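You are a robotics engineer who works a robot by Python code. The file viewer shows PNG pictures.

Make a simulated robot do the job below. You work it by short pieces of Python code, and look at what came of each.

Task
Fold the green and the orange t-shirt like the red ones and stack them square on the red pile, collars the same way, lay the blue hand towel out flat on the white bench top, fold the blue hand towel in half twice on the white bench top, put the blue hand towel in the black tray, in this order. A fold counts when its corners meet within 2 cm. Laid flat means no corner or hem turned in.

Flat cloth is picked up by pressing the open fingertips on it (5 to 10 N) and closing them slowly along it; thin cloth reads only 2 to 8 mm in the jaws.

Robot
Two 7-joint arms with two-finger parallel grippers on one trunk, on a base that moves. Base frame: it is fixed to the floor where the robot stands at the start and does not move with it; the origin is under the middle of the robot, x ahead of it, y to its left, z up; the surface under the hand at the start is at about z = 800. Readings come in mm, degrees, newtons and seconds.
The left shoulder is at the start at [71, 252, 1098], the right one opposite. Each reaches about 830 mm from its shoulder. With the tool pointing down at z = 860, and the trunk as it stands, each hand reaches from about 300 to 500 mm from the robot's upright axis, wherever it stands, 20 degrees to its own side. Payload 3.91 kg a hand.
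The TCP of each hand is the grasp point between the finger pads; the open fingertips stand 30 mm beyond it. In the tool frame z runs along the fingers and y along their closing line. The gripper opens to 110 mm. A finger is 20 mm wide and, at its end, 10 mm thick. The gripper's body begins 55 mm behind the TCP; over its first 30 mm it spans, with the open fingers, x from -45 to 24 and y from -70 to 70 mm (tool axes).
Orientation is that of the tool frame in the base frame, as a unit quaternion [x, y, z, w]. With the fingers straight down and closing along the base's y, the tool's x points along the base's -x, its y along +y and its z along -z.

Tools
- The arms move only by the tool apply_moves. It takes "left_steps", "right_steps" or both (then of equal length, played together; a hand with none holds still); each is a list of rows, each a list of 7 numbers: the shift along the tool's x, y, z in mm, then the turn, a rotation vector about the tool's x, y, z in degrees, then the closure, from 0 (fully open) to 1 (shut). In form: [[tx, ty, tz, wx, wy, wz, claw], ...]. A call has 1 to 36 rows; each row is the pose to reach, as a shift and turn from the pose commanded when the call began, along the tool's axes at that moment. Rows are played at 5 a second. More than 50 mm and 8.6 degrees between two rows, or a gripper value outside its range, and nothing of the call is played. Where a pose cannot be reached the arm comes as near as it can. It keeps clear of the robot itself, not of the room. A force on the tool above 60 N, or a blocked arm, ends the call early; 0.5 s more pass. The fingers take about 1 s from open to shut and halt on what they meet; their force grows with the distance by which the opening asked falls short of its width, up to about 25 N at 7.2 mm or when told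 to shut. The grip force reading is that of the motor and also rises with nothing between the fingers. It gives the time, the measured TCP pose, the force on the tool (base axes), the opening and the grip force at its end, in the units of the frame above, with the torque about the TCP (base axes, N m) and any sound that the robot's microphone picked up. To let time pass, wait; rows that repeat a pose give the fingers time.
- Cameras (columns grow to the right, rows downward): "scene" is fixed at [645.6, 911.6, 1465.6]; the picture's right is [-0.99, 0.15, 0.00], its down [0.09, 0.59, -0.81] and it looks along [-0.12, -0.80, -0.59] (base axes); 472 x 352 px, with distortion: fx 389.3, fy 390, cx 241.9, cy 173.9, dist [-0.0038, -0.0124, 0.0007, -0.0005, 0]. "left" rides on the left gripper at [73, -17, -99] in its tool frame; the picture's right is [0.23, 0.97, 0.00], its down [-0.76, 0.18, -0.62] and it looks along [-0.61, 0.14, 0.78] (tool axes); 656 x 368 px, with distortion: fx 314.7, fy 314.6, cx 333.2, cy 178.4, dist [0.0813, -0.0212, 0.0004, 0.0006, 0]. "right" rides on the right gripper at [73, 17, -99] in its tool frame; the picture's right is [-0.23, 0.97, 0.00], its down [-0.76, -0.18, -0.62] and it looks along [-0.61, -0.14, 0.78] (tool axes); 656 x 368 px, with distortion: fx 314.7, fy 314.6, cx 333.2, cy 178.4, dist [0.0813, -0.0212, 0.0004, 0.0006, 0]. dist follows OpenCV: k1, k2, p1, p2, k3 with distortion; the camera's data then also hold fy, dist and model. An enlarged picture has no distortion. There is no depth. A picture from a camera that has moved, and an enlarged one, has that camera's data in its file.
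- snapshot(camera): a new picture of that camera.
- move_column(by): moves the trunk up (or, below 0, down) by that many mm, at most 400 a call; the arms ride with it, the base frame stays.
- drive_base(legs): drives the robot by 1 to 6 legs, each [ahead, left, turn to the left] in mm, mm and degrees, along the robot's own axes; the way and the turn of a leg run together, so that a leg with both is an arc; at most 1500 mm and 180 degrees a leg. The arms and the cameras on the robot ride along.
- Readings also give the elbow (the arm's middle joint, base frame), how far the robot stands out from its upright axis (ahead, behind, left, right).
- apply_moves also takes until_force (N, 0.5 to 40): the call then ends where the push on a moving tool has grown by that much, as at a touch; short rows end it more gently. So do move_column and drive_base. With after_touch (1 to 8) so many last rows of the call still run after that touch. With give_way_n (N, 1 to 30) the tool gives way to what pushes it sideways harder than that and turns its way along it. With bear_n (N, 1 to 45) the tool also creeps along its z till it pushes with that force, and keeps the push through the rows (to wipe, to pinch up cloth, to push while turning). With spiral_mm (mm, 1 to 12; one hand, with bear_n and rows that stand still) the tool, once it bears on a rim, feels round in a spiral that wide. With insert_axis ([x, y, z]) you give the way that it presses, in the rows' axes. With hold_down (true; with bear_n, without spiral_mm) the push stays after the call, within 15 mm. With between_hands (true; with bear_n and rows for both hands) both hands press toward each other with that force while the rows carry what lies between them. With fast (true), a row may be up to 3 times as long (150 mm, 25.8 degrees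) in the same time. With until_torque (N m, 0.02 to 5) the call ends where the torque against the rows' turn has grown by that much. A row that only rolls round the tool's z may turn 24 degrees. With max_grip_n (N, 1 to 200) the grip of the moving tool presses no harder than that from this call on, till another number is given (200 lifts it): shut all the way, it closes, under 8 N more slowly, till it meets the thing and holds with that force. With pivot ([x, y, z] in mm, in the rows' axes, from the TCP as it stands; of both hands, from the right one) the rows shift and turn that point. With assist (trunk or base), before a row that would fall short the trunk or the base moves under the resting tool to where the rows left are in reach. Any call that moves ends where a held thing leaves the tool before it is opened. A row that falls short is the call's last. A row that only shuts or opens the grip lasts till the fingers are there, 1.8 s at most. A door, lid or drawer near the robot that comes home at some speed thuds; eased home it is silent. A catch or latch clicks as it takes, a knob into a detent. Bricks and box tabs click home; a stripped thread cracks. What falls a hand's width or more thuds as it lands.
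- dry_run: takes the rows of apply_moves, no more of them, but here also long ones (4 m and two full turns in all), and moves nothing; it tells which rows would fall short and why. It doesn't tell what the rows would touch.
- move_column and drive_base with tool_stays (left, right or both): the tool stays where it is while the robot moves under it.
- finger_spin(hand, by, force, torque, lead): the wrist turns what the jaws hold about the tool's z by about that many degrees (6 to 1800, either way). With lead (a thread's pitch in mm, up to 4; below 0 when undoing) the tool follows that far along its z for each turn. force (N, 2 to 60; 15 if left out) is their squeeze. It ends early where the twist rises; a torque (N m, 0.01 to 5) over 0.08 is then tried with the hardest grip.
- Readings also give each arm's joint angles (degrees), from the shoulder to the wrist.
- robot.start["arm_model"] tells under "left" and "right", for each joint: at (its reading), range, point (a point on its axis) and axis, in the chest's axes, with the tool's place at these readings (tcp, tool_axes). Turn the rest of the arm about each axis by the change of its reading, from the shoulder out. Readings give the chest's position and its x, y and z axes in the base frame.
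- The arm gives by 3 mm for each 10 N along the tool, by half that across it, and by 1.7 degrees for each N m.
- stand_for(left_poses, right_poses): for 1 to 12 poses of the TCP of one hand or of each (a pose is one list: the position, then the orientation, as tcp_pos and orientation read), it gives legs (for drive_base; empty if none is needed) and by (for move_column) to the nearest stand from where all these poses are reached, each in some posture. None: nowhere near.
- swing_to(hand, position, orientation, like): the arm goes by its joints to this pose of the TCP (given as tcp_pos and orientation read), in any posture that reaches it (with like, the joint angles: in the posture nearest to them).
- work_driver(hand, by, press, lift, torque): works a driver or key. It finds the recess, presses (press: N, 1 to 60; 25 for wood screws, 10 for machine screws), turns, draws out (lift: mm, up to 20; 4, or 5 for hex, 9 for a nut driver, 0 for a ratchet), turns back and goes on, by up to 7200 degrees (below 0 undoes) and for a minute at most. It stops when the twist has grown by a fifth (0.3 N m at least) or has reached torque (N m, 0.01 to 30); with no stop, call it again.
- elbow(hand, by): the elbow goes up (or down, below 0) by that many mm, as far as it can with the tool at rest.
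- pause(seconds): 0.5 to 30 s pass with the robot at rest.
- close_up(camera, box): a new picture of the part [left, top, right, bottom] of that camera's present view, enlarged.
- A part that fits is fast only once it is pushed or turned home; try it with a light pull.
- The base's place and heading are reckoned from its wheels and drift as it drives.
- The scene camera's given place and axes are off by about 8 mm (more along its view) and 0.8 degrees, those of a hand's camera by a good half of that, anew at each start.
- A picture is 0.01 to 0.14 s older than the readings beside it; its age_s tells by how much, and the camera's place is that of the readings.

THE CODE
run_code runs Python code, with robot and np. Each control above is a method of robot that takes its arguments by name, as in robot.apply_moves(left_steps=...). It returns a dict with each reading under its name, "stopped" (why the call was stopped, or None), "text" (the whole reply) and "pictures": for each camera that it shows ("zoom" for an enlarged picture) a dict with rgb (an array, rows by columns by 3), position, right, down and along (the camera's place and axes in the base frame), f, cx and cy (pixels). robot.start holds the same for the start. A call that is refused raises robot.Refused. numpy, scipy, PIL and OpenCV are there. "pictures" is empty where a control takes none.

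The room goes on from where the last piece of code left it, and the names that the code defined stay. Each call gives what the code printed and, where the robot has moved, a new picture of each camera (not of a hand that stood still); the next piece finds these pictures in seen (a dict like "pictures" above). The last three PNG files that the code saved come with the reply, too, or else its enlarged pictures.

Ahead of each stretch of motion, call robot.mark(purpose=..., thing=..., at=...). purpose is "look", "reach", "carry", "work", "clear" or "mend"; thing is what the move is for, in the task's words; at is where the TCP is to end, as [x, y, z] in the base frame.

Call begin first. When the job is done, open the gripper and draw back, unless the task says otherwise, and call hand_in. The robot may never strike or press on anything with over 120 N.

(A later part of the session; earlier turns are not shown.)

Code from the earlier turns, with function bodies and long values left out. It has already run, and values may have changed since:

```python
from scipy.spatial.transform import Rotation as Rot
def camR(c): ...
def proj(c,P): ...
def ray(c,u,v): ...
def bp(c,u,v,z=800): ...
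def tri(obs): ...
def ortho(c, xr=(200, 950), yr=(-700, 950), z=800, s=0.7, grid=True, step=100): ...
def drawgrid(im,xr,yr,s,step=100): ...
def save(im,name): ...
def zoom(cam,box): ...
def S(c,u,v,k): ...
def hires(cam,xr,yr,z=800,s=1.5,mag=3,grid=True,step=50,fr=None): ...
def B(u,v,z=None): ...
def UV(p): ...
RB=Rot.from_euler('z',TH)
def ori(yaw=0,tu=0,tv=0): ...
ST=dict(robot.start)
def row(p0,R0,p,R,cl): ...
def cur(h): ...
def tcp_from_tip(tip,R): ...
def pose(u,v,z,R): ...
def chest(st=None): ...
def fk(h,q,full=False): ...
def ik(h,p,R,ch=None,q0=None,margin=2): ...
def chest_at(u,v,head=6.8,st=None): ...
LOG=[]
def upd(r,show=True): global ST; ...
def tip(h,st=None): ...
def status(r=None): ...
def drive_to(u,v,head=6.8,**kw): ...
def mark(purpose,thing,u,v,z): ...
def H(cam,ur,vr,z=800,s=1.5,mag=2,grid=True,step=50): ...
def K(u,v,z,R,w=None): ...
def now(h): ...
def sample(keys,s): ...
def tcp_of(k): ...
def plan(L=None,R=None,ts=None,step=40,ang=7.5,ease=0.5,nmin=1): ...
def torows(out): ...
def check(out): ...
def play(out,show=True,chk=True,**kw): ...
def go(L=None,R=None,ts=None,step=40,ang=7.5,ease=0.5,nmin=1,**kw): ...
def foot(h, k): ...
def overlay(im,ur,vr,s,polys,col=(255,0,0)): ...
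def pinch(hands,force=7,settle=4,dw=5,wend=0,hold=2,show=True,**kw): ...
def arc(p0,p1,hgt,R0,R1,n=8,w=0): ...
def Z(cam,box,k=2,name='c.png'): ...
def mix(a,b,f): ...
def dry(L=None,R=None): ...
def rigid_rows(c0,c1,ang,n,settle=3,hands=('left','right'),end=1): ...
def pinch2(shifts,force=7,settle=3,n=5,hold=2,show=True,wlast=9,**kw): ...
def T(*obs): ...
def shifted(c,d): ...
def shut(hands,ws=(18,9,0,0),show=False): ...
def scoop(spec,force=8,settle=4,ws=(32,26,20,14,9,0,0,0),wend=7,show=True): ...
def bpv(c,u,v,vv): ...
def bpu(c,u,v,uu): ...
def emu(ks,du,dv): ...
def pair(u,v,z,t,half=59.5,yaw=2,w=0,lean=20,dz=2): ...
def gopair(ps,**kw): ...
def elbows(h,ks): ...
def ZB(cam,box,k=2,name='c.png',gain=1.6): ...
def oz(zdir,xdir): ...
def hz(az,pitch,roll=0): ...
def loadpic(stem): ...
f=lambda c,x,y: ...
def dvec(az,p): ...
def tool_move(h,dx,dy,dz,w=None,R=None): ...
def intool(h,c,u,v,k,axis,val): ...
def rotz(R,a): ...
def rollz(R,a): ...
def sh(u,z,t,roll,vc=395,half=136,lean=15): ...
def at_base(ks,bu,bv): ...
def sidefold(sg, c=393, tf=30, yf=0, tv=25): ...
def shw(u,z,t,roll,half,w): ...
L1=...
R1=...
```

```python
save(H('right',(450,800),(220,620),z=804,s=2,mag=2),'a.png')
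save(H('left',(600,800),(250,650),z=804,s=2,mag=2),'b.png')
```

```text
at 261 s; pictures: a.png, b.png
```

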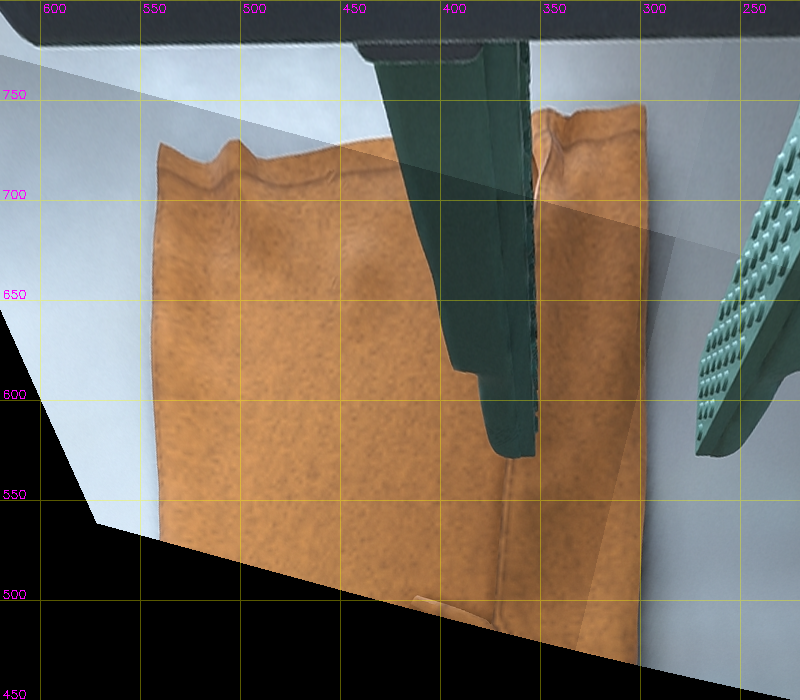

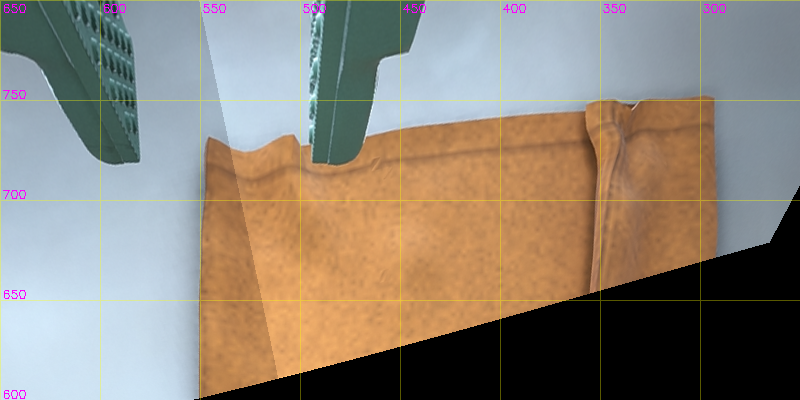

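```python
mark('reach','orange t-shirt',415,620,880)
r=drive_to(40,432)
print(ST['stands out'])
Lk=[K(470,610,935,ori(0,5,0),36),K(405,610,890,ori(0,0,0),36)]
Rk=[K(600,440,945,ori(0,20,0),36),K(700,528,880,rotz(ori(0,32,0),8),36)]
r=go(L=Lk,R=Rk)
save(H('left',(330,600),(450,700),z=804,s=3,mag=2,step=25),'a.png')
save(H('right',(640,800),(420,620),z=804,s=3,mag=2,step=25),'b.png')
```

```text
leg [ 1.4 80.6  0.2]
t 262.3 stopped None base [ 38.4 433.3] 6.8 chest z 1108.4
  left tip [601.6 603.  948.9] dir [0.26, -0.0, -0.97] w 34.8 gf 0.1 F [0.2, 0.1, 0.0] q [136.6, 37.9, -101.0, 103.5, -91.1, 80.0, -114.5]
  right tip [480.5 412.5 950.6] dir [0.18, -0.0, -0.98] w 35.6 gf 0.0 F [-0.1, -0.2, -0.1] q [129.5, 18.2, -87.8, 111.8, -89.6, 92.4, -86.5]
[580.0, 300.0, 500.0, 380.0]
t 264.5 stopped None base [ 38.4 433.5] 6.8 chest z 1108.5
  left tip [404.5 610.2 889.7] dir [-0.0, -0.0, -1.0] w 34.8 gf 0.0 F [0.1, 0.2, 0.1] q [134.1, 47.8, -103.1, 135.0, -85.0, 81.4, -94.3]
  right tip [700.5 527.  879.8] dir [0.52, 0.07, -0.85] w 35.6 gf 0.0 F [-0.3, -0.2, -0.2] q [120.4, -5.2, -97.3, 62.7, -115.4, 69.1, -113.2]
  > left joints allow a turn about the tool's z of: [70.0, -270.0]
  > right joints allow a turn about the tool's z of: [310.0, -60.0]
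at 264 s; pictures: scene, right, left, a.png, b.png
```

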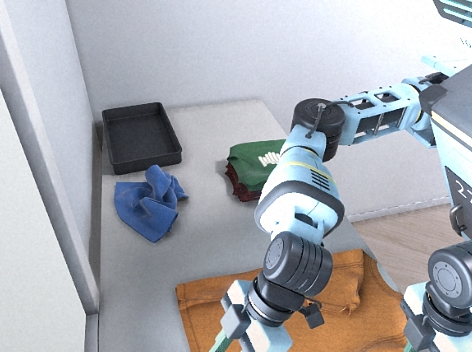

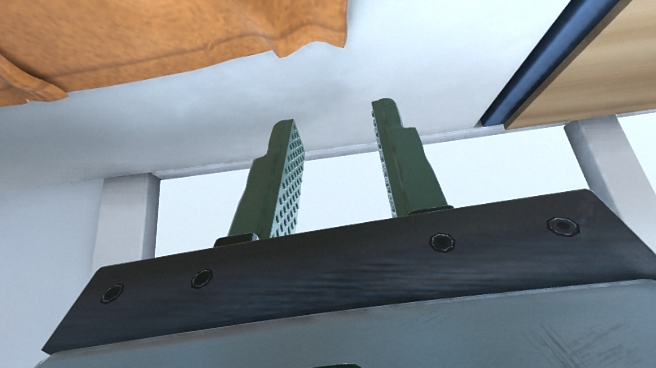

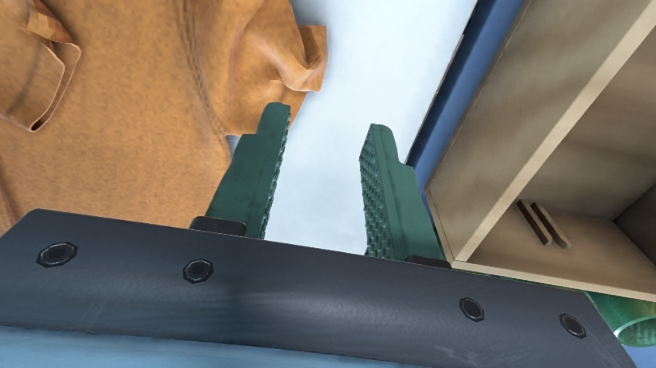

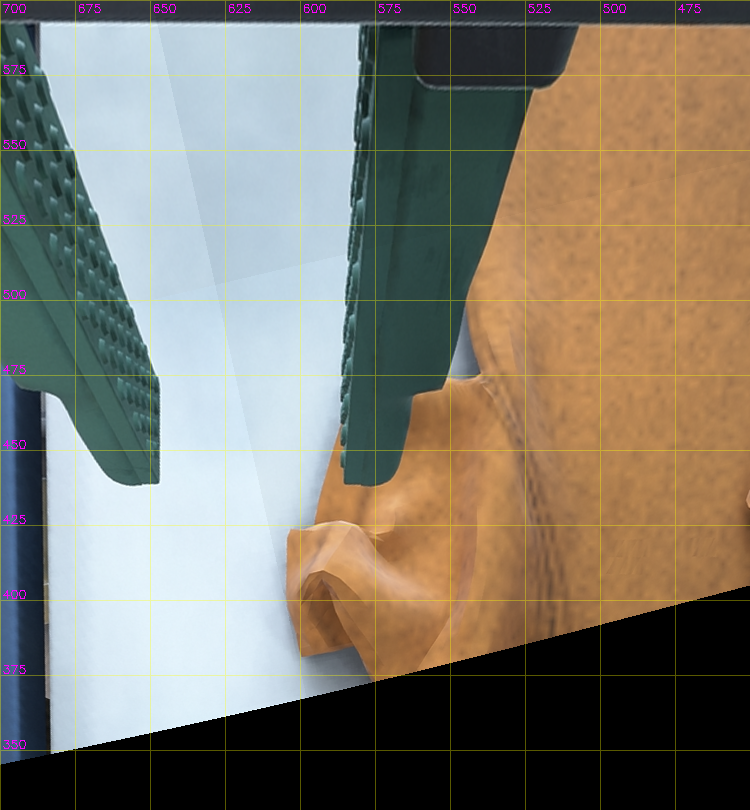

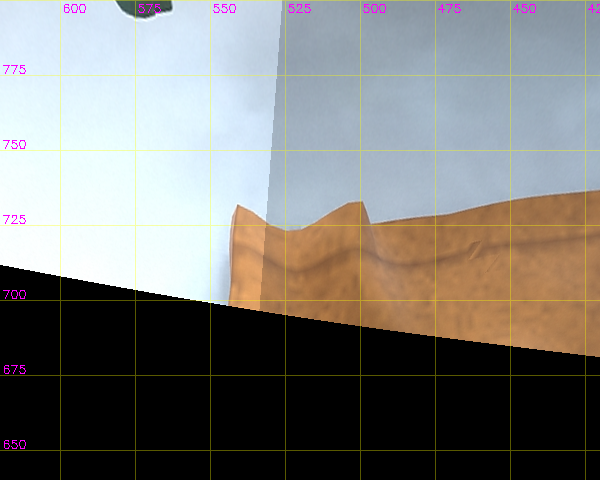

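```python
z1=Z('left',[170,0,410,150],k=1.6,name='a.png')
z2=Z('left',[0,0,260,200],k=1.6,name='b.png')
save(H('scene',(250,600),(230,600),z=805,s=2,mag=3),'c.png')
```

```text
at 264 s; pictures: a.png, b.png, c.png
```

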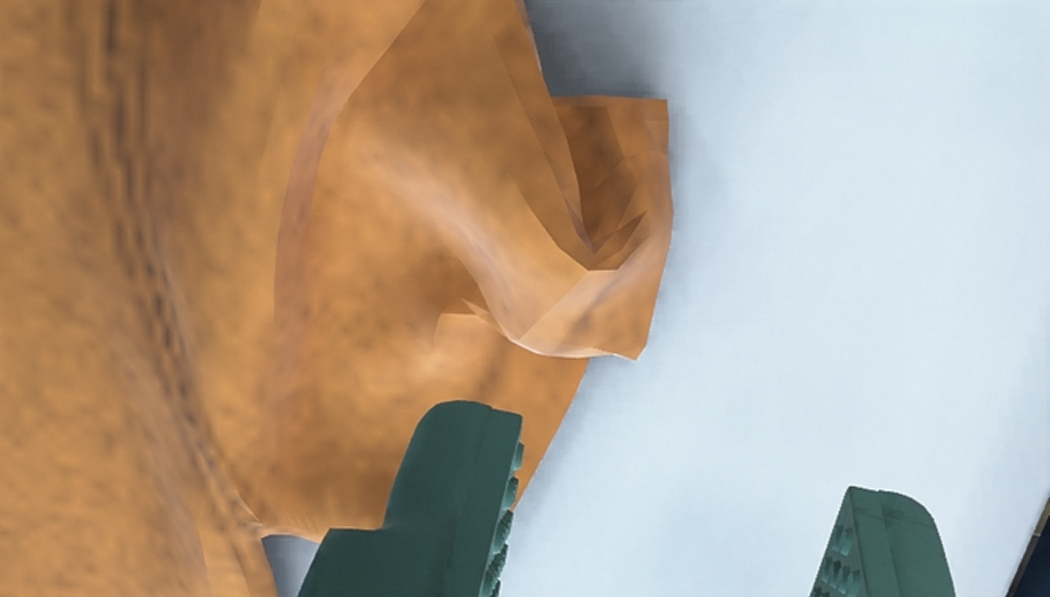

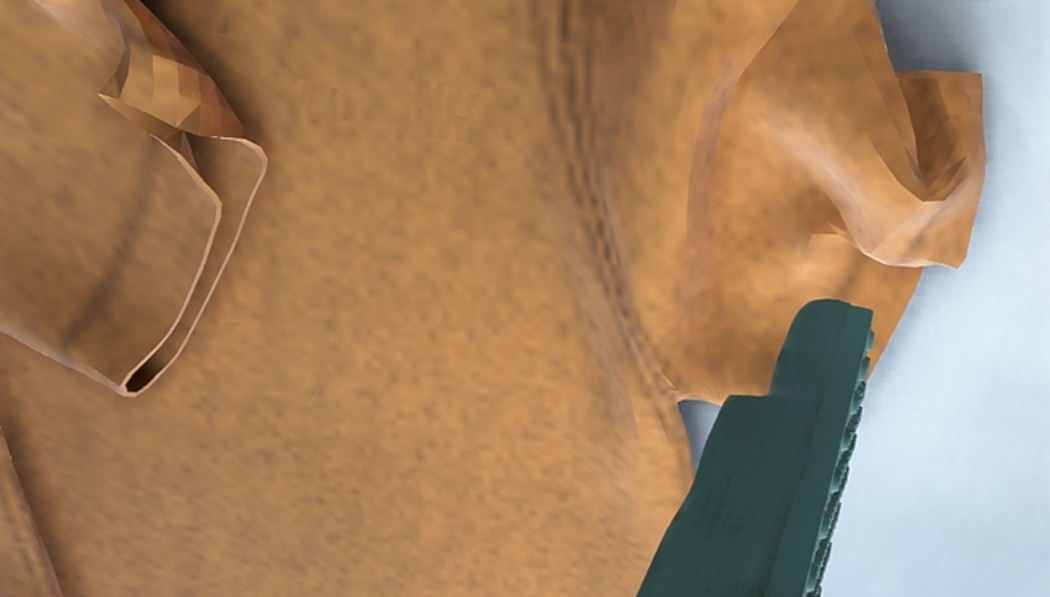

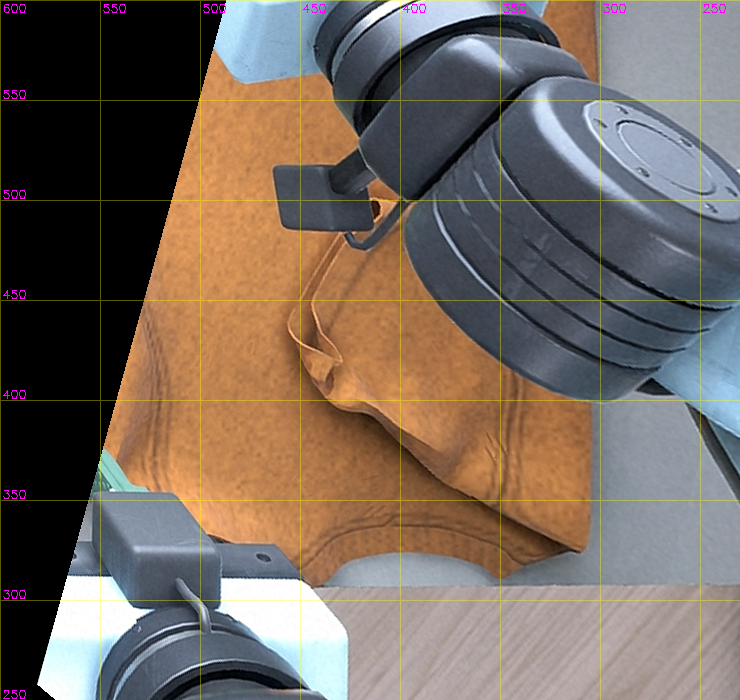

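```python
mark('reach','orange t-shirt',402,590,805)
Rr=rotz(ori(0,32,0),4)
r=go(L=[K(403,594,840,ori(0,0,0),42),K(402,592,809,ori(0,0,0),42)],R=[K(706,529,838,Rr,36),K(708,529,810,Rr,36)],step=25)
save(H('left',(330,520),(480,680),z=804,s=3,mag=2,step=25),'a.png')
save(H('right',(640,800),(420,620),z=804,s=3,mag=2,step=25),'b.png')
```

```text
t 265.8 stopped None base [ 38.4 433.5] 6.8 chest z 1107.5
  left tip [403.4 592.3 809.1] dir [0.0, 0.01, -1.0] w 42.8 gf 0.1 F [0.0, 0.0, 0.2] q [125.1, 42.2, -109.9, 132.7, -98.6, 75.7, -88.9]
  right tip [707.3 529.9 810.3] dir [0.53, 0.04, -0.85] w 35.6 gf 0.0 F [-0.1, -0.4, -0.3] q [114.1, -9.2, -101.1, 54.7, -119.4, 64.6, -110.1]
  > left joints allow a turn about the tool's z of: [80.0, -260.0]
  > right joints allow a turn about the tool's z of: [300.0, -60.0]
at 266 s; pictures: scene, right, left, a.png, b.png
```

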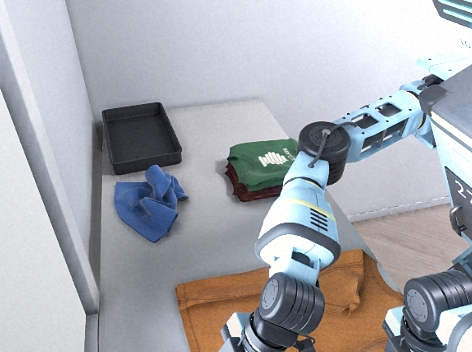

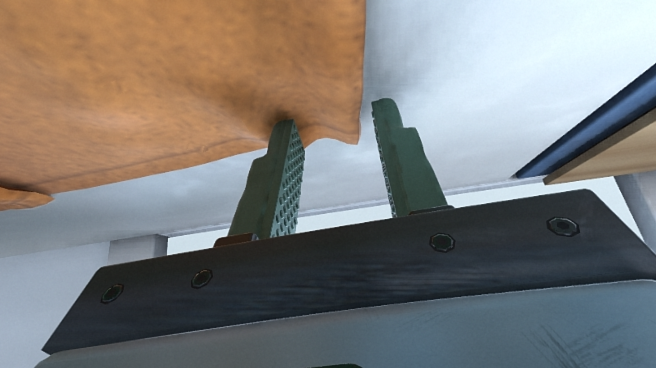

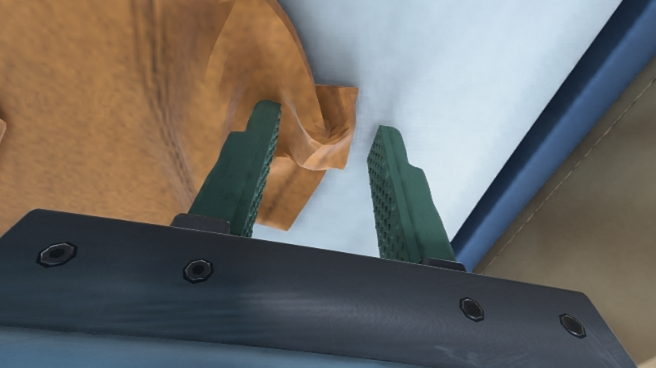

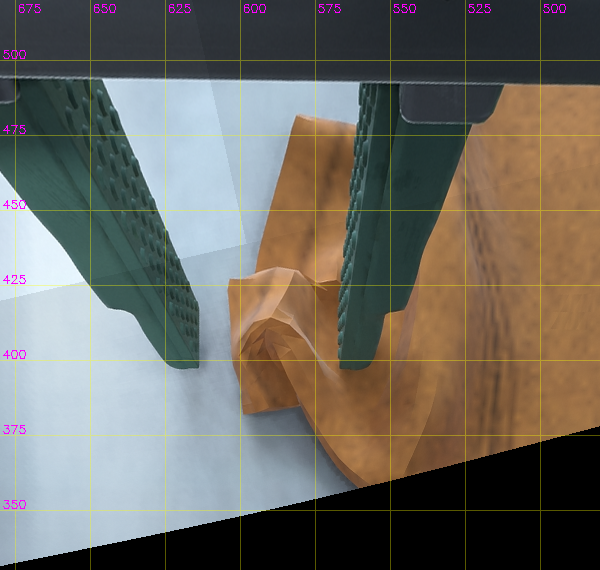

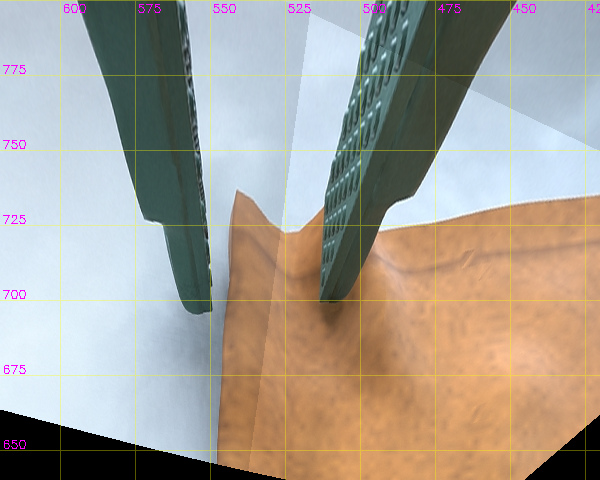

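```python
mark('reach','orange t-shirt',402,578,805)
r=pinch2({'left':(0,-14),'right':(0,-13)},force=7)
```

```text
t 268.5 stopped None base [ 38.4 433.5] 6.8 chest z 1107.5
  left tip [402.1 578.4 805.8] dir [0.0, 0.01, -1.0] w 3.2 gf 16.9 F [-0.4, 2.0, 7.8] q [124.0, 39.2, -109.3, 131.6, -98.8, 75.9, -87.1]
  right tip [711.  517.8 806.9] dir [0.53, 0.04, -0.84] w 3.2 gf 15.0 F [-0.5, 1.6, 7.1] q [113.9, -7.1, -101.4, 56.6, -120.0, 63.5, -109.5]
  > left joints allow a turn about the tool's z of: [80.0, -260.0]
  > right joints allow a turn about the tool's z of: [300.0, -60.0]
at 269 s; pictures: scene, right, left
```

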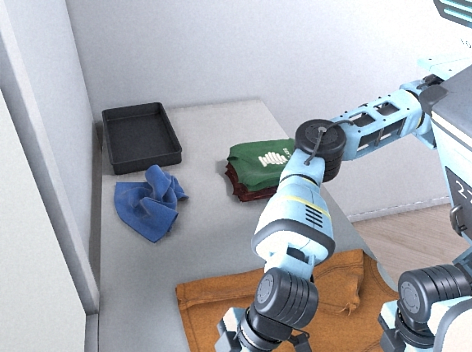

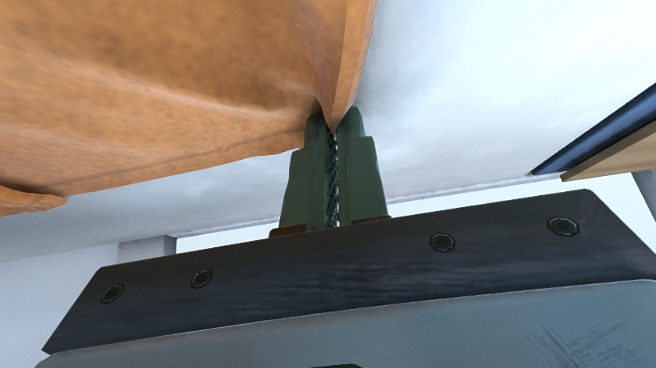

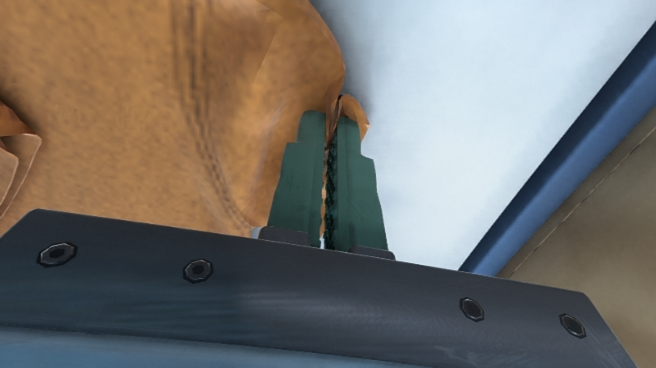

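```python
mark('work','orange t-shirt',408,385,828)
Lk=[K(403,560,838,ori(0,0,2),0),K(405,500,893,ori(0,0,8),0),K(406,470,893,ori(0,0,11),0),K(408,415,848,ori(0,0,16),0),K(408,388,829,ori(0,0,19),0)]
Rk=[K(712,511,820,rotz(ori(0,32,3),4),0),K(715,486,841,rotz(ori(0,31,10),3),0),K(717,472,841,rotz(ori(0,31,14),2),0),K(719,450,829,rotz(ori(0,30,21),1),0),K(720,438,821,ori(0,30,25),0)]
r=go(L=Lk,R=Rk,ts=[0,1.2,3.2,4,6,7],step=25)
save(H('left',(300,650),(280,600),z=810,s=2.5,mag=2,step=25),'a.png')
save(H('right',(600,800),(330,560),z=808,s=3,mag=2,step=25),'b.png')
save(H('scene',(250,800),(230,600),z=808,s=1.6,mag=3),'c.png')
```

```text
t 272.1 stopped None base [ 38.4 433.5] 6.8 chest z 1107.9
  left tip [409.3 387.8 826.8] dir [0.0, 0.32, -0.95] w 3.2 gf 15.9 F [0.4, 0.5, 0.0] q [126.1, -7.9, -106.2, 94.9, -81.5, 91.1, -79.1]
  right tip [720.9 436.9 817.5] dir [0.48, 0.39, -0.78] w 2.8 gf 14.5 F [-0.5, -0.3, -0.1] q [109.7, 18.1, -93.1, 76.2, -114.9, 46.0, -113.2]
  > left joints allow a turn about the tool's z of: [90.0, -160.0]
  > right joints allow a turn about the tool's z of: [300.0, -60.0]
at 272 s; pictures: scene, right, left, a.png, b.png, c.png
```

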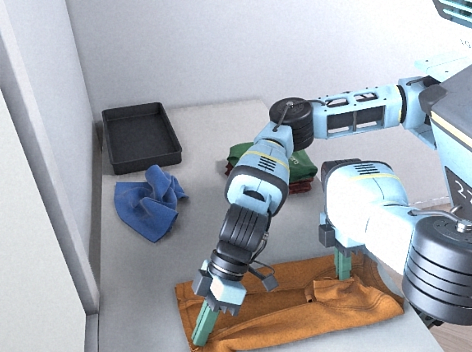

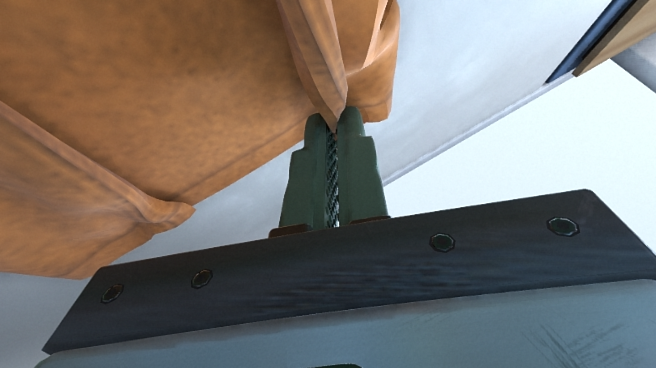

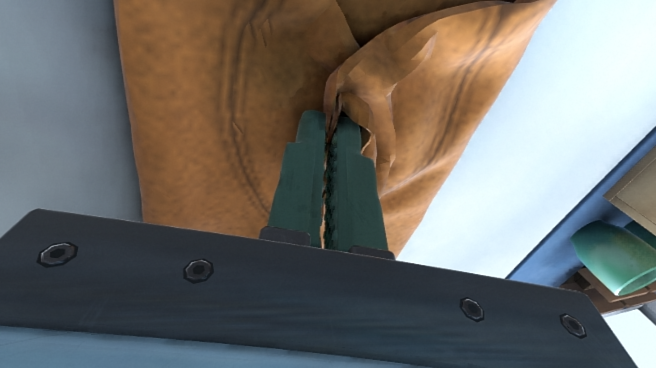

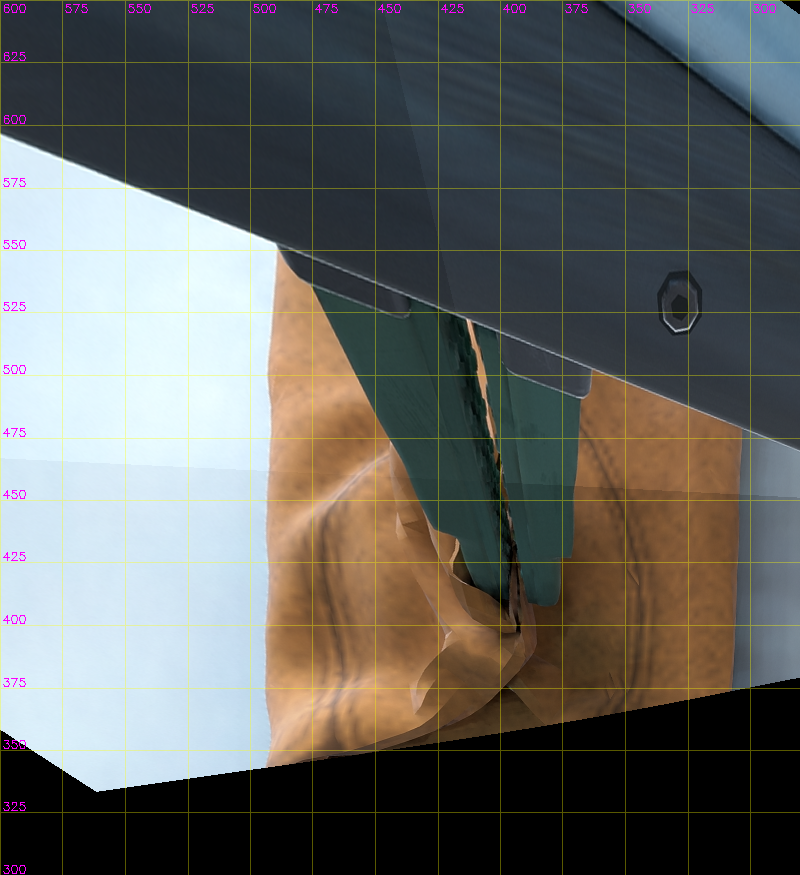

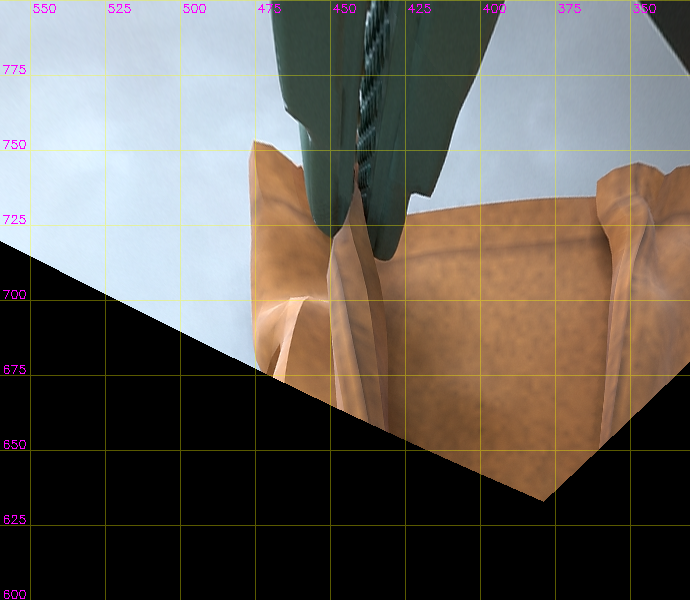

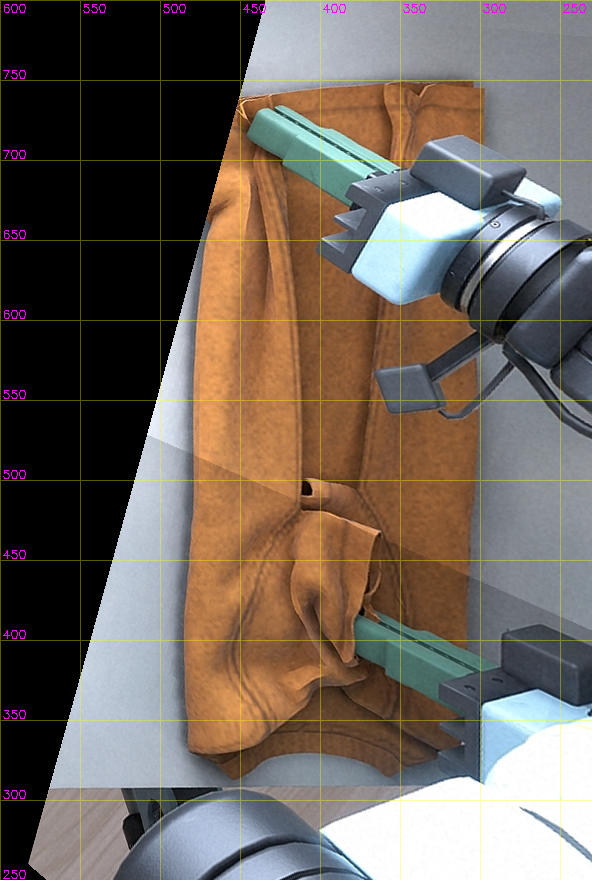

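```python
mark('work','orange t-shirt',408,374,828)
L1=[K(408.5,381,828,ori(0,0,19),0),K(408,375,827,ori(0,0,19),0),K(408,374,826,ori(0,0,19),0),K(408,374,826,ori(0,0,19),16),K(408,374,827,ori(0,0,19),16),K(408,372.5,829,ori(0,0,19),16)]
R1=[K(720,437,820,ori(0,30,25),0),K(720,436,819.5,ori(0,30,25),0),K(720,435.5,819,ori(0,30,25),0),K(720,435,819,ori(0,30,25),16),K(720,435,820,ori(0,30,25),16),K(720,433,822,ori(0,30,25),16)]
r=play({'left':L1,'right':R1},show=False)
mark('clear','orange t-shirt',560,470,950)
r=go(R=[K(717,415,836,ori(0,30,25),16),K(705,380,880,ori(0,28,20),20),K(660,310,940,ori(-30,15,15),36)],
     L=[K(408,361,845,ori(0,0,17),16),K(418,372,890,ori(0,0,8),20),K(520,480,950,ori(30,5,-5),36)],ts=[0,1.2,2.6,7])
save(H('scene',(250,800),(230,600),z=808,s=1.6,mag=3),'c.png')
print(len(LOG)); print(type(LOG[0]))
```

```text
t 280.9 stopped None base [ 38.4 433.5] 6.8 chest z 1106.9
  left tip [519.5 480.9 949.5] dir [0.08, -0.09, -0.99] w 36.4 gf 0.2 F [-0.1, 0.4, 0.0] q [133.1, 24.9, -93.3, 105.2, -81.4, 83.3, -69.6]
  right tip [660.9 310.  940.7] dir [0.25, 0.26, -0.93] w 34.8 gf 0.1 F [-0.1, 0.2, -0.2] q [122.9, 33.8, -85.9, 88.6, -91.3, 74.9, -94.8]
  > left joints allow a turn about the tool's z of: [100.0, -260.0]
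  > right joints allow a turn about the tool's z of: [260.0, -70.0]
84
<class 'dict'>
at 281 s; pictures: scene, right, left, c.png
```

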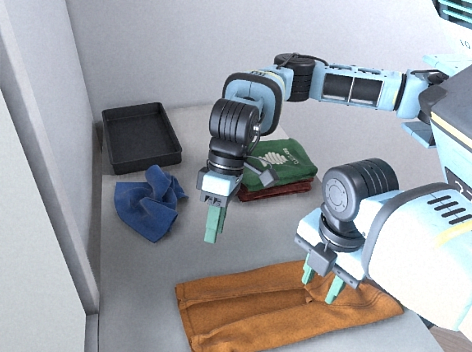

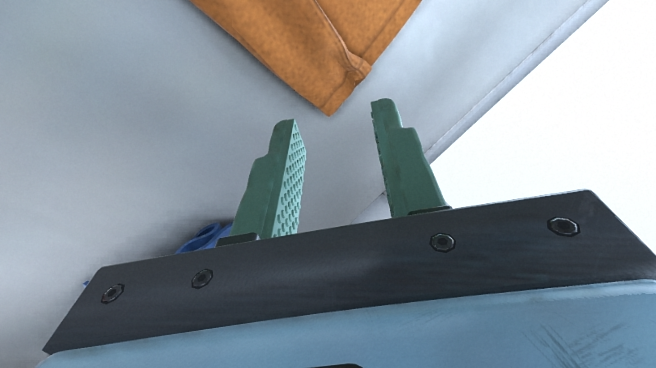

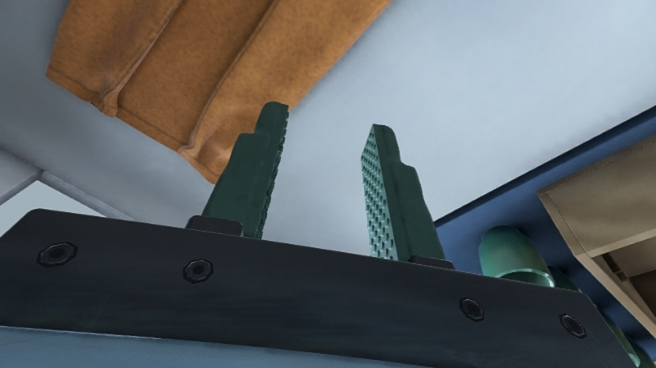

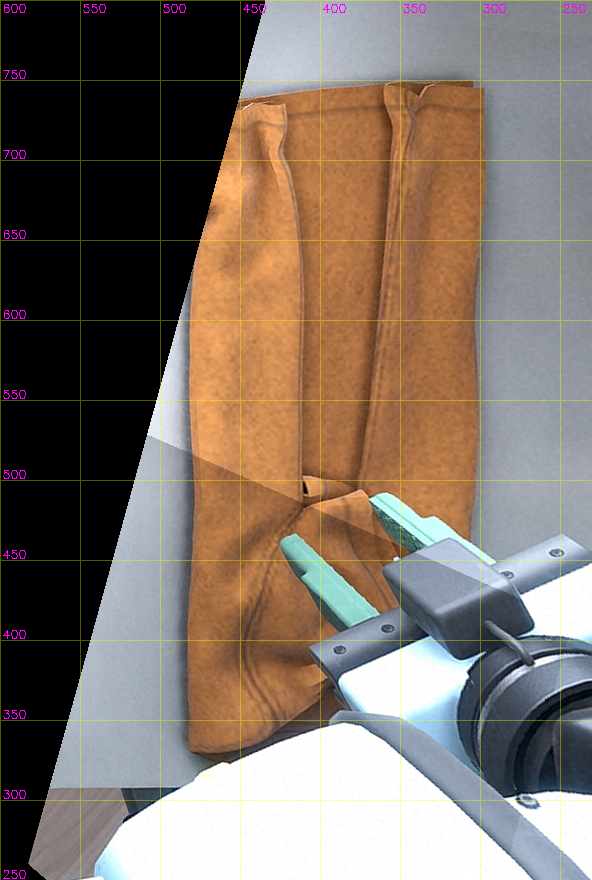

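```python
Z('scene',[260,240,420,350],k=2,name='a.png')
save(H('left',(560,800),(250,540),z=808,s=3,mag=2,step=25),'b.png')
print(LOG[0].keys())
def brief(i):
    d=LOG[i]
    return d
print(str(LOG[20])[:1500])
```

```text
dict_keys(['stopped', 'text', 'clock', 'left_tcp_pos', 'left_orientation', 'left_force', 'left_torque', 'left_gripper_width', 'left_gripper_force', 'left_joint angles', 'left_elbow', 'right_tcp_pos', 'right_orientation', 'right_force', 'right_torque', 'right_gripper_width', 'right_gripper_force', 'right_joint angles', 'right_elbow', 'trunk travel left (down, up)', 'robot x, y, heading', 'stands out', 'chest position', 'chest axes', 'pictures'])
{'stopped': None, 'text': "clock: 62.0\nleft_tcp_pos: [419.2, 589.1, 894.8]\nleft_orientation: [-0.032, 0.999, 0.001, -0.003]\nleft_force: [-0.1, 0.1, -0.2]\nleft_torque: [-0.01, -0.02, 0.0]\nleft_gripper_width: 31.2\nleft_gripper_force: 0.0\nleft_joint angles: [124.6, 43.5, -98.2, 110.7, -88.3, 84.4, -115.5]\nleft_elbow: [245.0, 841.1, 1115.1]\nright_tcp_pos: [433.3, 319.5, 890.2]\nright_orientation: [0.683, 0.73, -0.002, -0.001]\nright_force: [-0.3, -0.2, 0.1]\nright_torque: [0.03, -0.05, 0.0]\nright_gripper_width: 10.8\nright_gripper_force: 0.0\nright_joint angles: [112.7, 26.7, -84.5, 106.8, -95.4, 94.1, -8.1]\nright_elbow: [381.1, 16.1, 1062.0]\nleft joints allow a turn about the tool's z of: [50.0, -280.0]\nright joints allow a turn about the tool's z of: [180.0, -160.0]\ntrunk travel left (down, up): [-362.0, 152.0]\nrobot x, y, heading: [-39.0, 347.4, 6.0]\nstands out: [530.0, 300.0, 530.0, 440.0]\nchest position: [16.5, 354.6, 1107.9]\nchest axes: [[0.8619, 0.0924, -0.4986], [-0.1066, 0.9943, 0.0], [0.4957, 0.0532, 0.8669]]", 'clock': 62.0, 'left_tcp_pos': [419.2, 589.1, 894.8], 'left_orientation': [-0.032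, 0.999, 0.001, -0.003], 'left_force': [-0.1, 0.1, -0.2], 'left_torque': [-0.01, -0.02, 0.0], 'left_gripper_width': 31.2, 'left_gripper_force': 0.0, 'left_joint angles': [124.6, 43.5, -98.2, 110.7, -88.3, 84.4, -115.5], 'left_elbow': [245.0, 841.1, 1115.1], 'right_tcp_pos': [433.3, 319.5, 890.2], 'right_orientation': [0.683, 0.73, -0.002, -0.001], 'right_force': [-0
at 281 s; pictures: a.png, b.png
```

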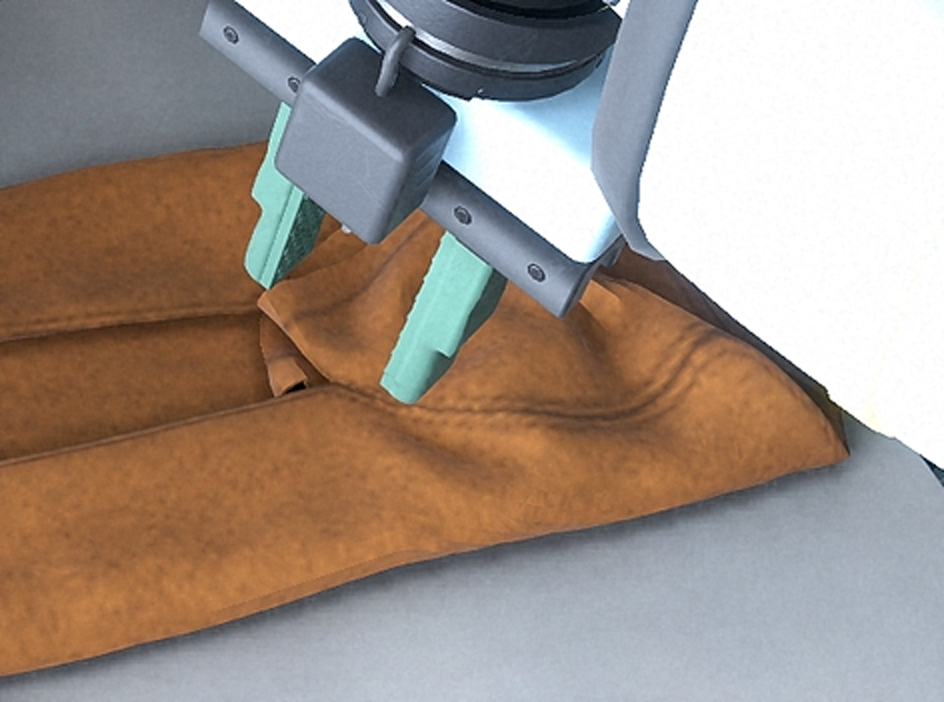

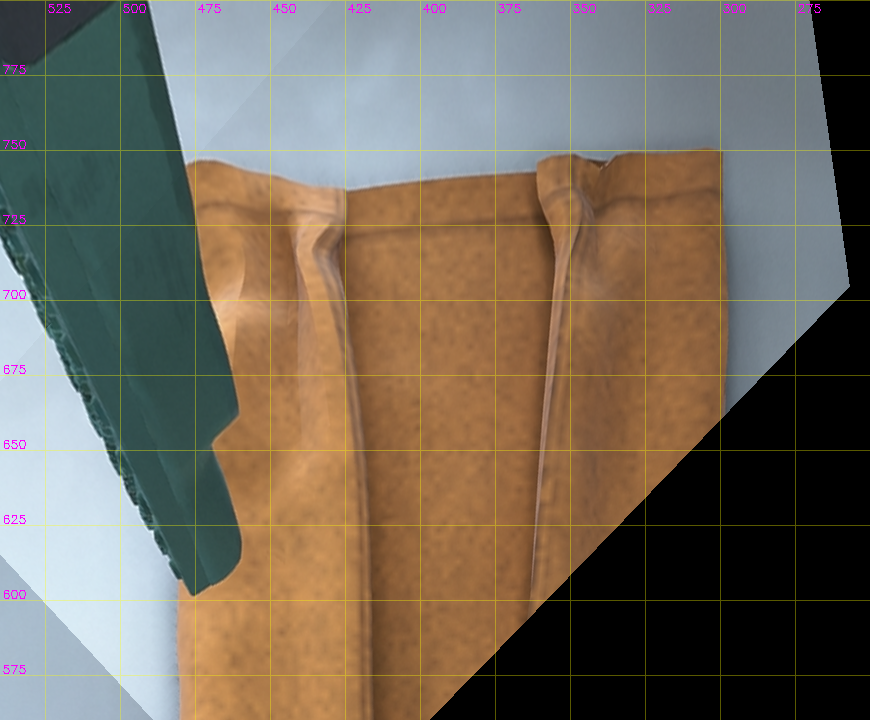

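```python
def brief(i):
    d=LOG[i]; s='%d t%.0f base %s '%(i,d['clock'],np.round(UV(np.r_[d['robot x, y, heading'][:2],0])[:2]))
    for h in ('left','right'):
        R=Rot.from_quat(d[h+'_orientation']); p=UV(np.array(d[h+'_tcp_pos'])+R.apply([0,0,30])); dz=RB.inv().apply(R.apply([0,0,1])); dy=RB.inv().apply(R.apply([0,1,0]))
        s+='| %s z%s y%s w%.1f Fz%.1f '%(np.round(p).astype(int),np.round(dz,2),np.round(dy,1),d[h+'_gripper_width'],d[h+'_force'][2])
    return s
for i in range(28,62): print(brief(i))
```

```text
28 t84 base [  2. 350.] | [416 432 830] z[ 0.5 -0.3 -0.8] y[-0.9 -0.1 -0.5] w2.8 Fz0.2 | [416 308 827] z[ 0.5  0.3 -0.8] y[ 0.9 -0.1  0.5] w4.0 Fz0.0 
29 t86 base [  2. 350.] | [358 432 872] z[ 0.2 -0.3 -0.9] y[-1.  -0.  -0.2] w17.6 Fz0.1 | [357 306 870] z[ 0.2  0.3 -0.9] y[ 1.  -0.   0.2] w18.0 Fz-0.1 
30 t87 base [  2. 350.] | [405 436 833] z[ 0.4 -0.3 -0.9] y[-0.9 -0.1 -0.4] w29.6 Fz0.3 | [399 305 827] z[ 0.4  0.3 -0.9] y[ 0.9 -0.1  0.4] w30.0 Fz0.2 
31 t89 base [  2. 350.] | [405 436 833] z[ 0.4 -0.3 -0.9] y[-0.9 -0.1 -0.4] w3.6 Fz0.1 | [399 305 827] z[ 0.4  0.3 -0.9] y[ 0.9 -0.1  0.4] w3.6 Fz0.2 
32 t92 base [  2. 350.] | [378 444 823] z[ 0.3 -0.3 -0.9] y[-0.9 -0.1 -0.3] w3.6 Fz0.5 | [375 300 820] z[ 0.3  0.3 -0.9] y[ 0.9 -0.1  0.3] w3.6 Fz0.5 
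33 t93 base [  2. 350.] | [353 444 836] z[ 0.1 -0.3 -0.9] y[-1.  -0.  -0.2] w13.6 Fz-0.2 | [351 300 833] z[ 0.1  0.3 -0.9] y[ 1.  -0.   0.2] w13.6 Fz-0.1 
34 t95 base [  2. 350.] | [550 413 858] z[-0.2 -0.3 -0.9] y[-1.   0.1  0.1] w36.8 Fz0.1 | [542 287 855] z[-0.2  0.3 -0.9] y[ 1.  -0.  -0.2] w36.8 Fz0.0 
35 t96 base [  2. 350.] | [540 422 816] z[-0.2 -0.3 -0.9] y[-1.   0.1  0.2] w36.8 Fz1.0 | [533 296 813] z[-0.2  0.3 -0.9] y[ 1.  -0.  -0.2] w36.8 Fz0.4 
36 t99 base [  2. 350.] | [524 419 813] z[-0.3 -0.3 -0.9] y[-0.9  0.1  0.3] w7.2 Fz7.9 | [516 300 808] z[-0.3  0.3 -0.9] y[ 0.9 -0.  -0.4] w8.4 Fz7.4 
37 t102 base [  2. 350.] | [ 498  421 1054] z[ 0.1 -0.3 -0.9] y[-1.  -0.  -0.1] w6.4 Fz0.0 | [ 499  300 1052] z[ 0.1  0.3 -0.9] y[ 1.  -0.   0.1] w7.6 Fz-0.5 
38 t107 base [  2. 350.] | [ 686  340 1078] z[ 0.2 -0.3 -0.9] y[-1.  -0.  -0.2] w6.4 Fz0.0 | [ 685  221 1077] z[ 0.2  0.3 -0.9] y[ 1.  -0.   0.2] w7.6 Fz-0.6 
39 t110 base [-98.  64.] | [ 583   69 1077] z[ 0.2 -0.3 -0.9] y[-1.  -0.1 -0.2] w6.4 Fz-0.2 | [ 585  -49 1076] z[ 0.2  0.3 -0.9] y[ 1.  -0.   0.2] w7.6 Fz-0.3 
40 t114 base [-98.  64.] | [488  40 970] z[ 0.4 -0.3 -0.9] y[-0.9 -0.1 -0.4] w6.4 Fz-0.2 | [492 -79 968] z[ 0.4  0.3 -0.9] y[ 0.9 -0.   0.4] w7.6 Fz-0.3 
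41 t118 base [-98.  64.] | [382  36 917] z[ 0.5 -0.3 -0.8] y[-0.9 -0.1 -0.5] w6.4 Fz-0.5 | [388 -84 914] z[ 0.5  0.3 -0.8] y[ 0.8 -0.1  0.5] w7.6 Fz-0.2 
42 t120 base [-98.  64.] | [340  33 856] z[ 0.5 -0.3 -0.8] y[-0.8 -0.1 -0.5] w7.2 Fz6.2 | [343 -85 853] z[ 0.5  0.3 -0.8] y[ 0.8 -0.1  0.5] w8.0 Fz2.9 
43 t121 base [-98.  64.] | [316  45 935] z[ 0.1 -0.3 -0.9] y[-1.  -0.  -0.1] w22.0 Fz-0.1 | [320 -74 934] z[ 0.1  0.3 -0.9] y[1.  0.  0.1] w21.6 Fz0.0 
44 t124 base [-98.  64.] | [316  44 935] z[ 0.1 -0.3 -0.9] y[-1.  -0.  -0.1] w22.0 Fz-0.1 | [ 545 -215  946] z[ 0.1  0.  -1. ] y[1.  0.  0.1] w38.8 Fz0.0 
45 t126 base [-98.  64.] | [316  44 935] z[ 0.1 -0.3 -0.9] y[-1.  -0.  -0.1] w22.0 Fz-0.1 | [ 531 -224  812] z[ 0. -0. -1.] y[1. 0. 0.] w26.8 Fz-0.1 
46 t132 base [-98.  64.] | [315  45 935] z[ 0.1 -0.3 -0.9] y[-1.  -0.  -0.1] w22.0 Fz0.0 | [ 527 -224  804] z[-0. -0. -1.] y[ 1. -0. -0.] w0.0 Fz5.3 
47 t134 base [-98.  64.] | [316  44 935] z[ 0.1 -0.3 -0.9] y[-1.  -0.  -0.1] w22.0 Fz0.1 | [ 534 -221  820] z[-0.1 -0.  -1. ] y[ 1.  -0.  -0.1] w37.6 Fz-0.2 
48 t135 base [-98.  64.] | [316  44 935] z[ 0.1 -0.3 -0.9] y[-1.  -0.  -0.1] w22.0 Fz-0.3 | [ 535 -223  808] z[-0.1  0.  -1. ] y[ 1.  -0.  -0.1] w37.6 Fz0.0 
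49 t137 base [-98.  64.] | [315  45 935] z[ 0.1 -0.3 -0.9] y[-1.  -0.  -0.1] w22.0 Fz0.1 | [ 518 -222  803] z[-0.2 -0.  -1. ] y[ 1.   0.  -0.2] w3.6 Fz6.7 
50 t142 base [-98.  64.] | [316  45 935] z[ 0.1 -0.3 -0.9] y[-1.  -0.  -0.1] w22.0 Fz0.0 | [ 590 -206 1397] z[ 0.9  0.3 -0.3] y[ 0.3 -0.9 -0. ] w3.2 Fz-0.9 
51 t145 base [-69. 375.] | [345 350 935] z[ 0.1 -0.3 -0.9] y[-1.  -0.  -0.1] w22.0 Fz0.2 | [ 618   97 1396] z[ 0.9  0.3 -0.3] y[ 0.3 -0.9 -0. ] w3.2 Fz-0.9 
52 t149 base [-69. 375.] | [ 400  559 1080] z[ 0.1 -0.8 -0.6] y[-1.  -0.1  0. ] w50.0 Fz0.1 | [ 469  330 1320] z[ 0.2  0.9 -0.4] y[ 1.  -0.2  0. ] w3.2 Fz-0.9 
53 t154 base [-69. 375.] | [ 519  559 1140] z[-0.4 -0.9 -0. ] y[-0.9  0.4  0. ] w50.0 Fz-0.1 | [ 420  400 1320] z[-0.4  0.8 -0.4] y[ 0.9  0.5 -0. ] w3.2 Fz-1.0 
54 t161 base [-69. 375.] | [ 465  366 1181] z[ 0.8 -0.7  0. ] y[-0.6 -0.8  0. ] w50.0 Fz-0.4 | [ 630  255 1339] z[ 0.7 -0.6 -0.3] y[-0.6 -0.8  0. ] w2.4 Fz-1.0 
55 t165 base [-69. 375.] | [ 538  248 1185] z[ 0.9 -0.4 -0.2] y[-0.4 -0.9 -0. ] w28.8 Fz-0.3 | [ 630  255 1339] z[ 0.7 -0.6 -0.3] y[-0.6 -0.8  0. ] w2.4 Fz-0.9 
56 t168 base [-69. 375.] | [ 603  212 1174] z[ 0.9 -0.4 -0.2] y[-0.4 -0.9  0. ] w28.8 Fz-0.2 | [ 630  255 1340] z[ 0.7 -0.6 -0.3] y[-0.6 -0.8  0. ] w2.4 Fz-1.0 
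57 t174 base [-69. 375.] | [ 619  206 1083] z[ 0.9 -0.4 -0.2] y[-0.4 -0.9 -0. ] w52.8 Fz-0.4 | [ 630  255 1339] z[ 0.7 -0.6 -0.3] y[-0.6 -0.8  0. ] w2.4 Fz-1.0 
58 t182 base [-69. 375.] | [ 601  188 1175] z[ 0.8 -0.5 -0.2] y[-0.5 -0.9 -0. ] w32.8 Fz-0.2 | [ 630  255 1339] z[ 0.7 -0.6 -0.3] y[-0.6 -0.8  0. ] w2.4 Fz-0.7 
59 t187 base [-69. 375.] | [ 610  189 1174] z[ 0.8 -0.5 -0.2] y[-0.5 -0.9  0. ] w2.4 Fz-0.1 | [ 630  255 1339] z[ 0.7 -0.6 -0.3] y[-0.6 -0.8  0. ] w2.4 Fz-0.7 
60 t192 base [-69. 375.] | [ 584  230 1189] z[ 0.7 -0.5 -0.5] y[-0.7 -0.5 -0.5] w2.4 Fz-0.6 | [ 556  172 1382] z[ 0.9  0.3 -0.3] y[ 0.3 -0.9  0. ] w43.2 Fz-0.2 
61 t196 base [-69. 375.] | [ 490  430 1334] z[ 0.6  0.  -0.8] y[-0.8 -0.  -0.6] w2.4 Fz-1.0 | [ 449   60 1251] z[ 0.5  0.8 -0.3] y[ 0.9 -0.5 -0. ] w46.0 Fz-0.4
at 281 s; pictures: none, as the robot has not moved
```

```python
for i in range(22,29): print(brief(i))
save(H('scene',(280,620),(-160,130),z=865,s=2.5,mag=4,step=25),'a.png')
Z('scene',[205,120,335,220],k=2,name='b.png')
```

```text
22 t68 base [  2. 350.] | [356 353 809] z[ 0.  0. -1.] y[-1. -0. -0.] w29.6 Fz4.7 | [622 348 802] z[ 0. -0. -1.] y[-0.  1. -0.] w10.8 Fz4.2 
23 t72 base [  2. 350.] | [688 412 838] z[-0.  -0.3 -0.9] y[-1.  0.  0.] w35.6 Fz-0.1 | [687 288 840] z[ 0.   0.3 -0.9] y[ 1. -0. -0.] w35.6 Fz0.3 
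24 t73 base [  2. 350.] | [690 414 816] z[ 0.  -0.3 -0.9] y[-1. -0. -0.] w35.6 Fz0.3 | [686 287 811] z[-0.   0.3 -0.9] y[ 1. -0. -0.] w35.6 Fz0.6 
25 t75 base [  2. 350.] | [676 411 812] z[ 0.  -0.3 -0.9] y[-1. -0. -0.] w6.4 Fz8.1 | [672 291 807] z[ 0.   0.3 -0.9] y[ 1. -0.  0.] w4.0 Fz10.2 
26 t77 base [  2. 350.] | [759 414 852] z[ 0.4 -0.3 -0.8] y[-0.9 -0.1 -0.4] w2.8 Fz-0.2 | [757 290 849] z[ 0.4  0.3 -0.8] y[ 0.9 -0.1  0.4] w4.0 Fz-0.1 
27 t82 base [  2. 350.] | [440 414 861] z[ 0.5 -0.3 -0.8] y[-0.9 -0.1 -0.5] w2.8 Fz0.0 | [439 291 859] z[ 0.5  0.3 -0.8] y[ 0.9 -0.1  0.5] w4.0 Fz0.1 
28 t84 base [  2. 350.] | [416 432 830] z[ 0.5 -0.3 -0.8] y[-0.9 -0.1 -0.5] w2.8 Fz0.2 | [416 308 827] z[ 0.5  0.3 -0.8] y[ 0.9 -0.1  0.5] w4.0 Fz0.0
at 281 s; pictures: a.png, b.png
```

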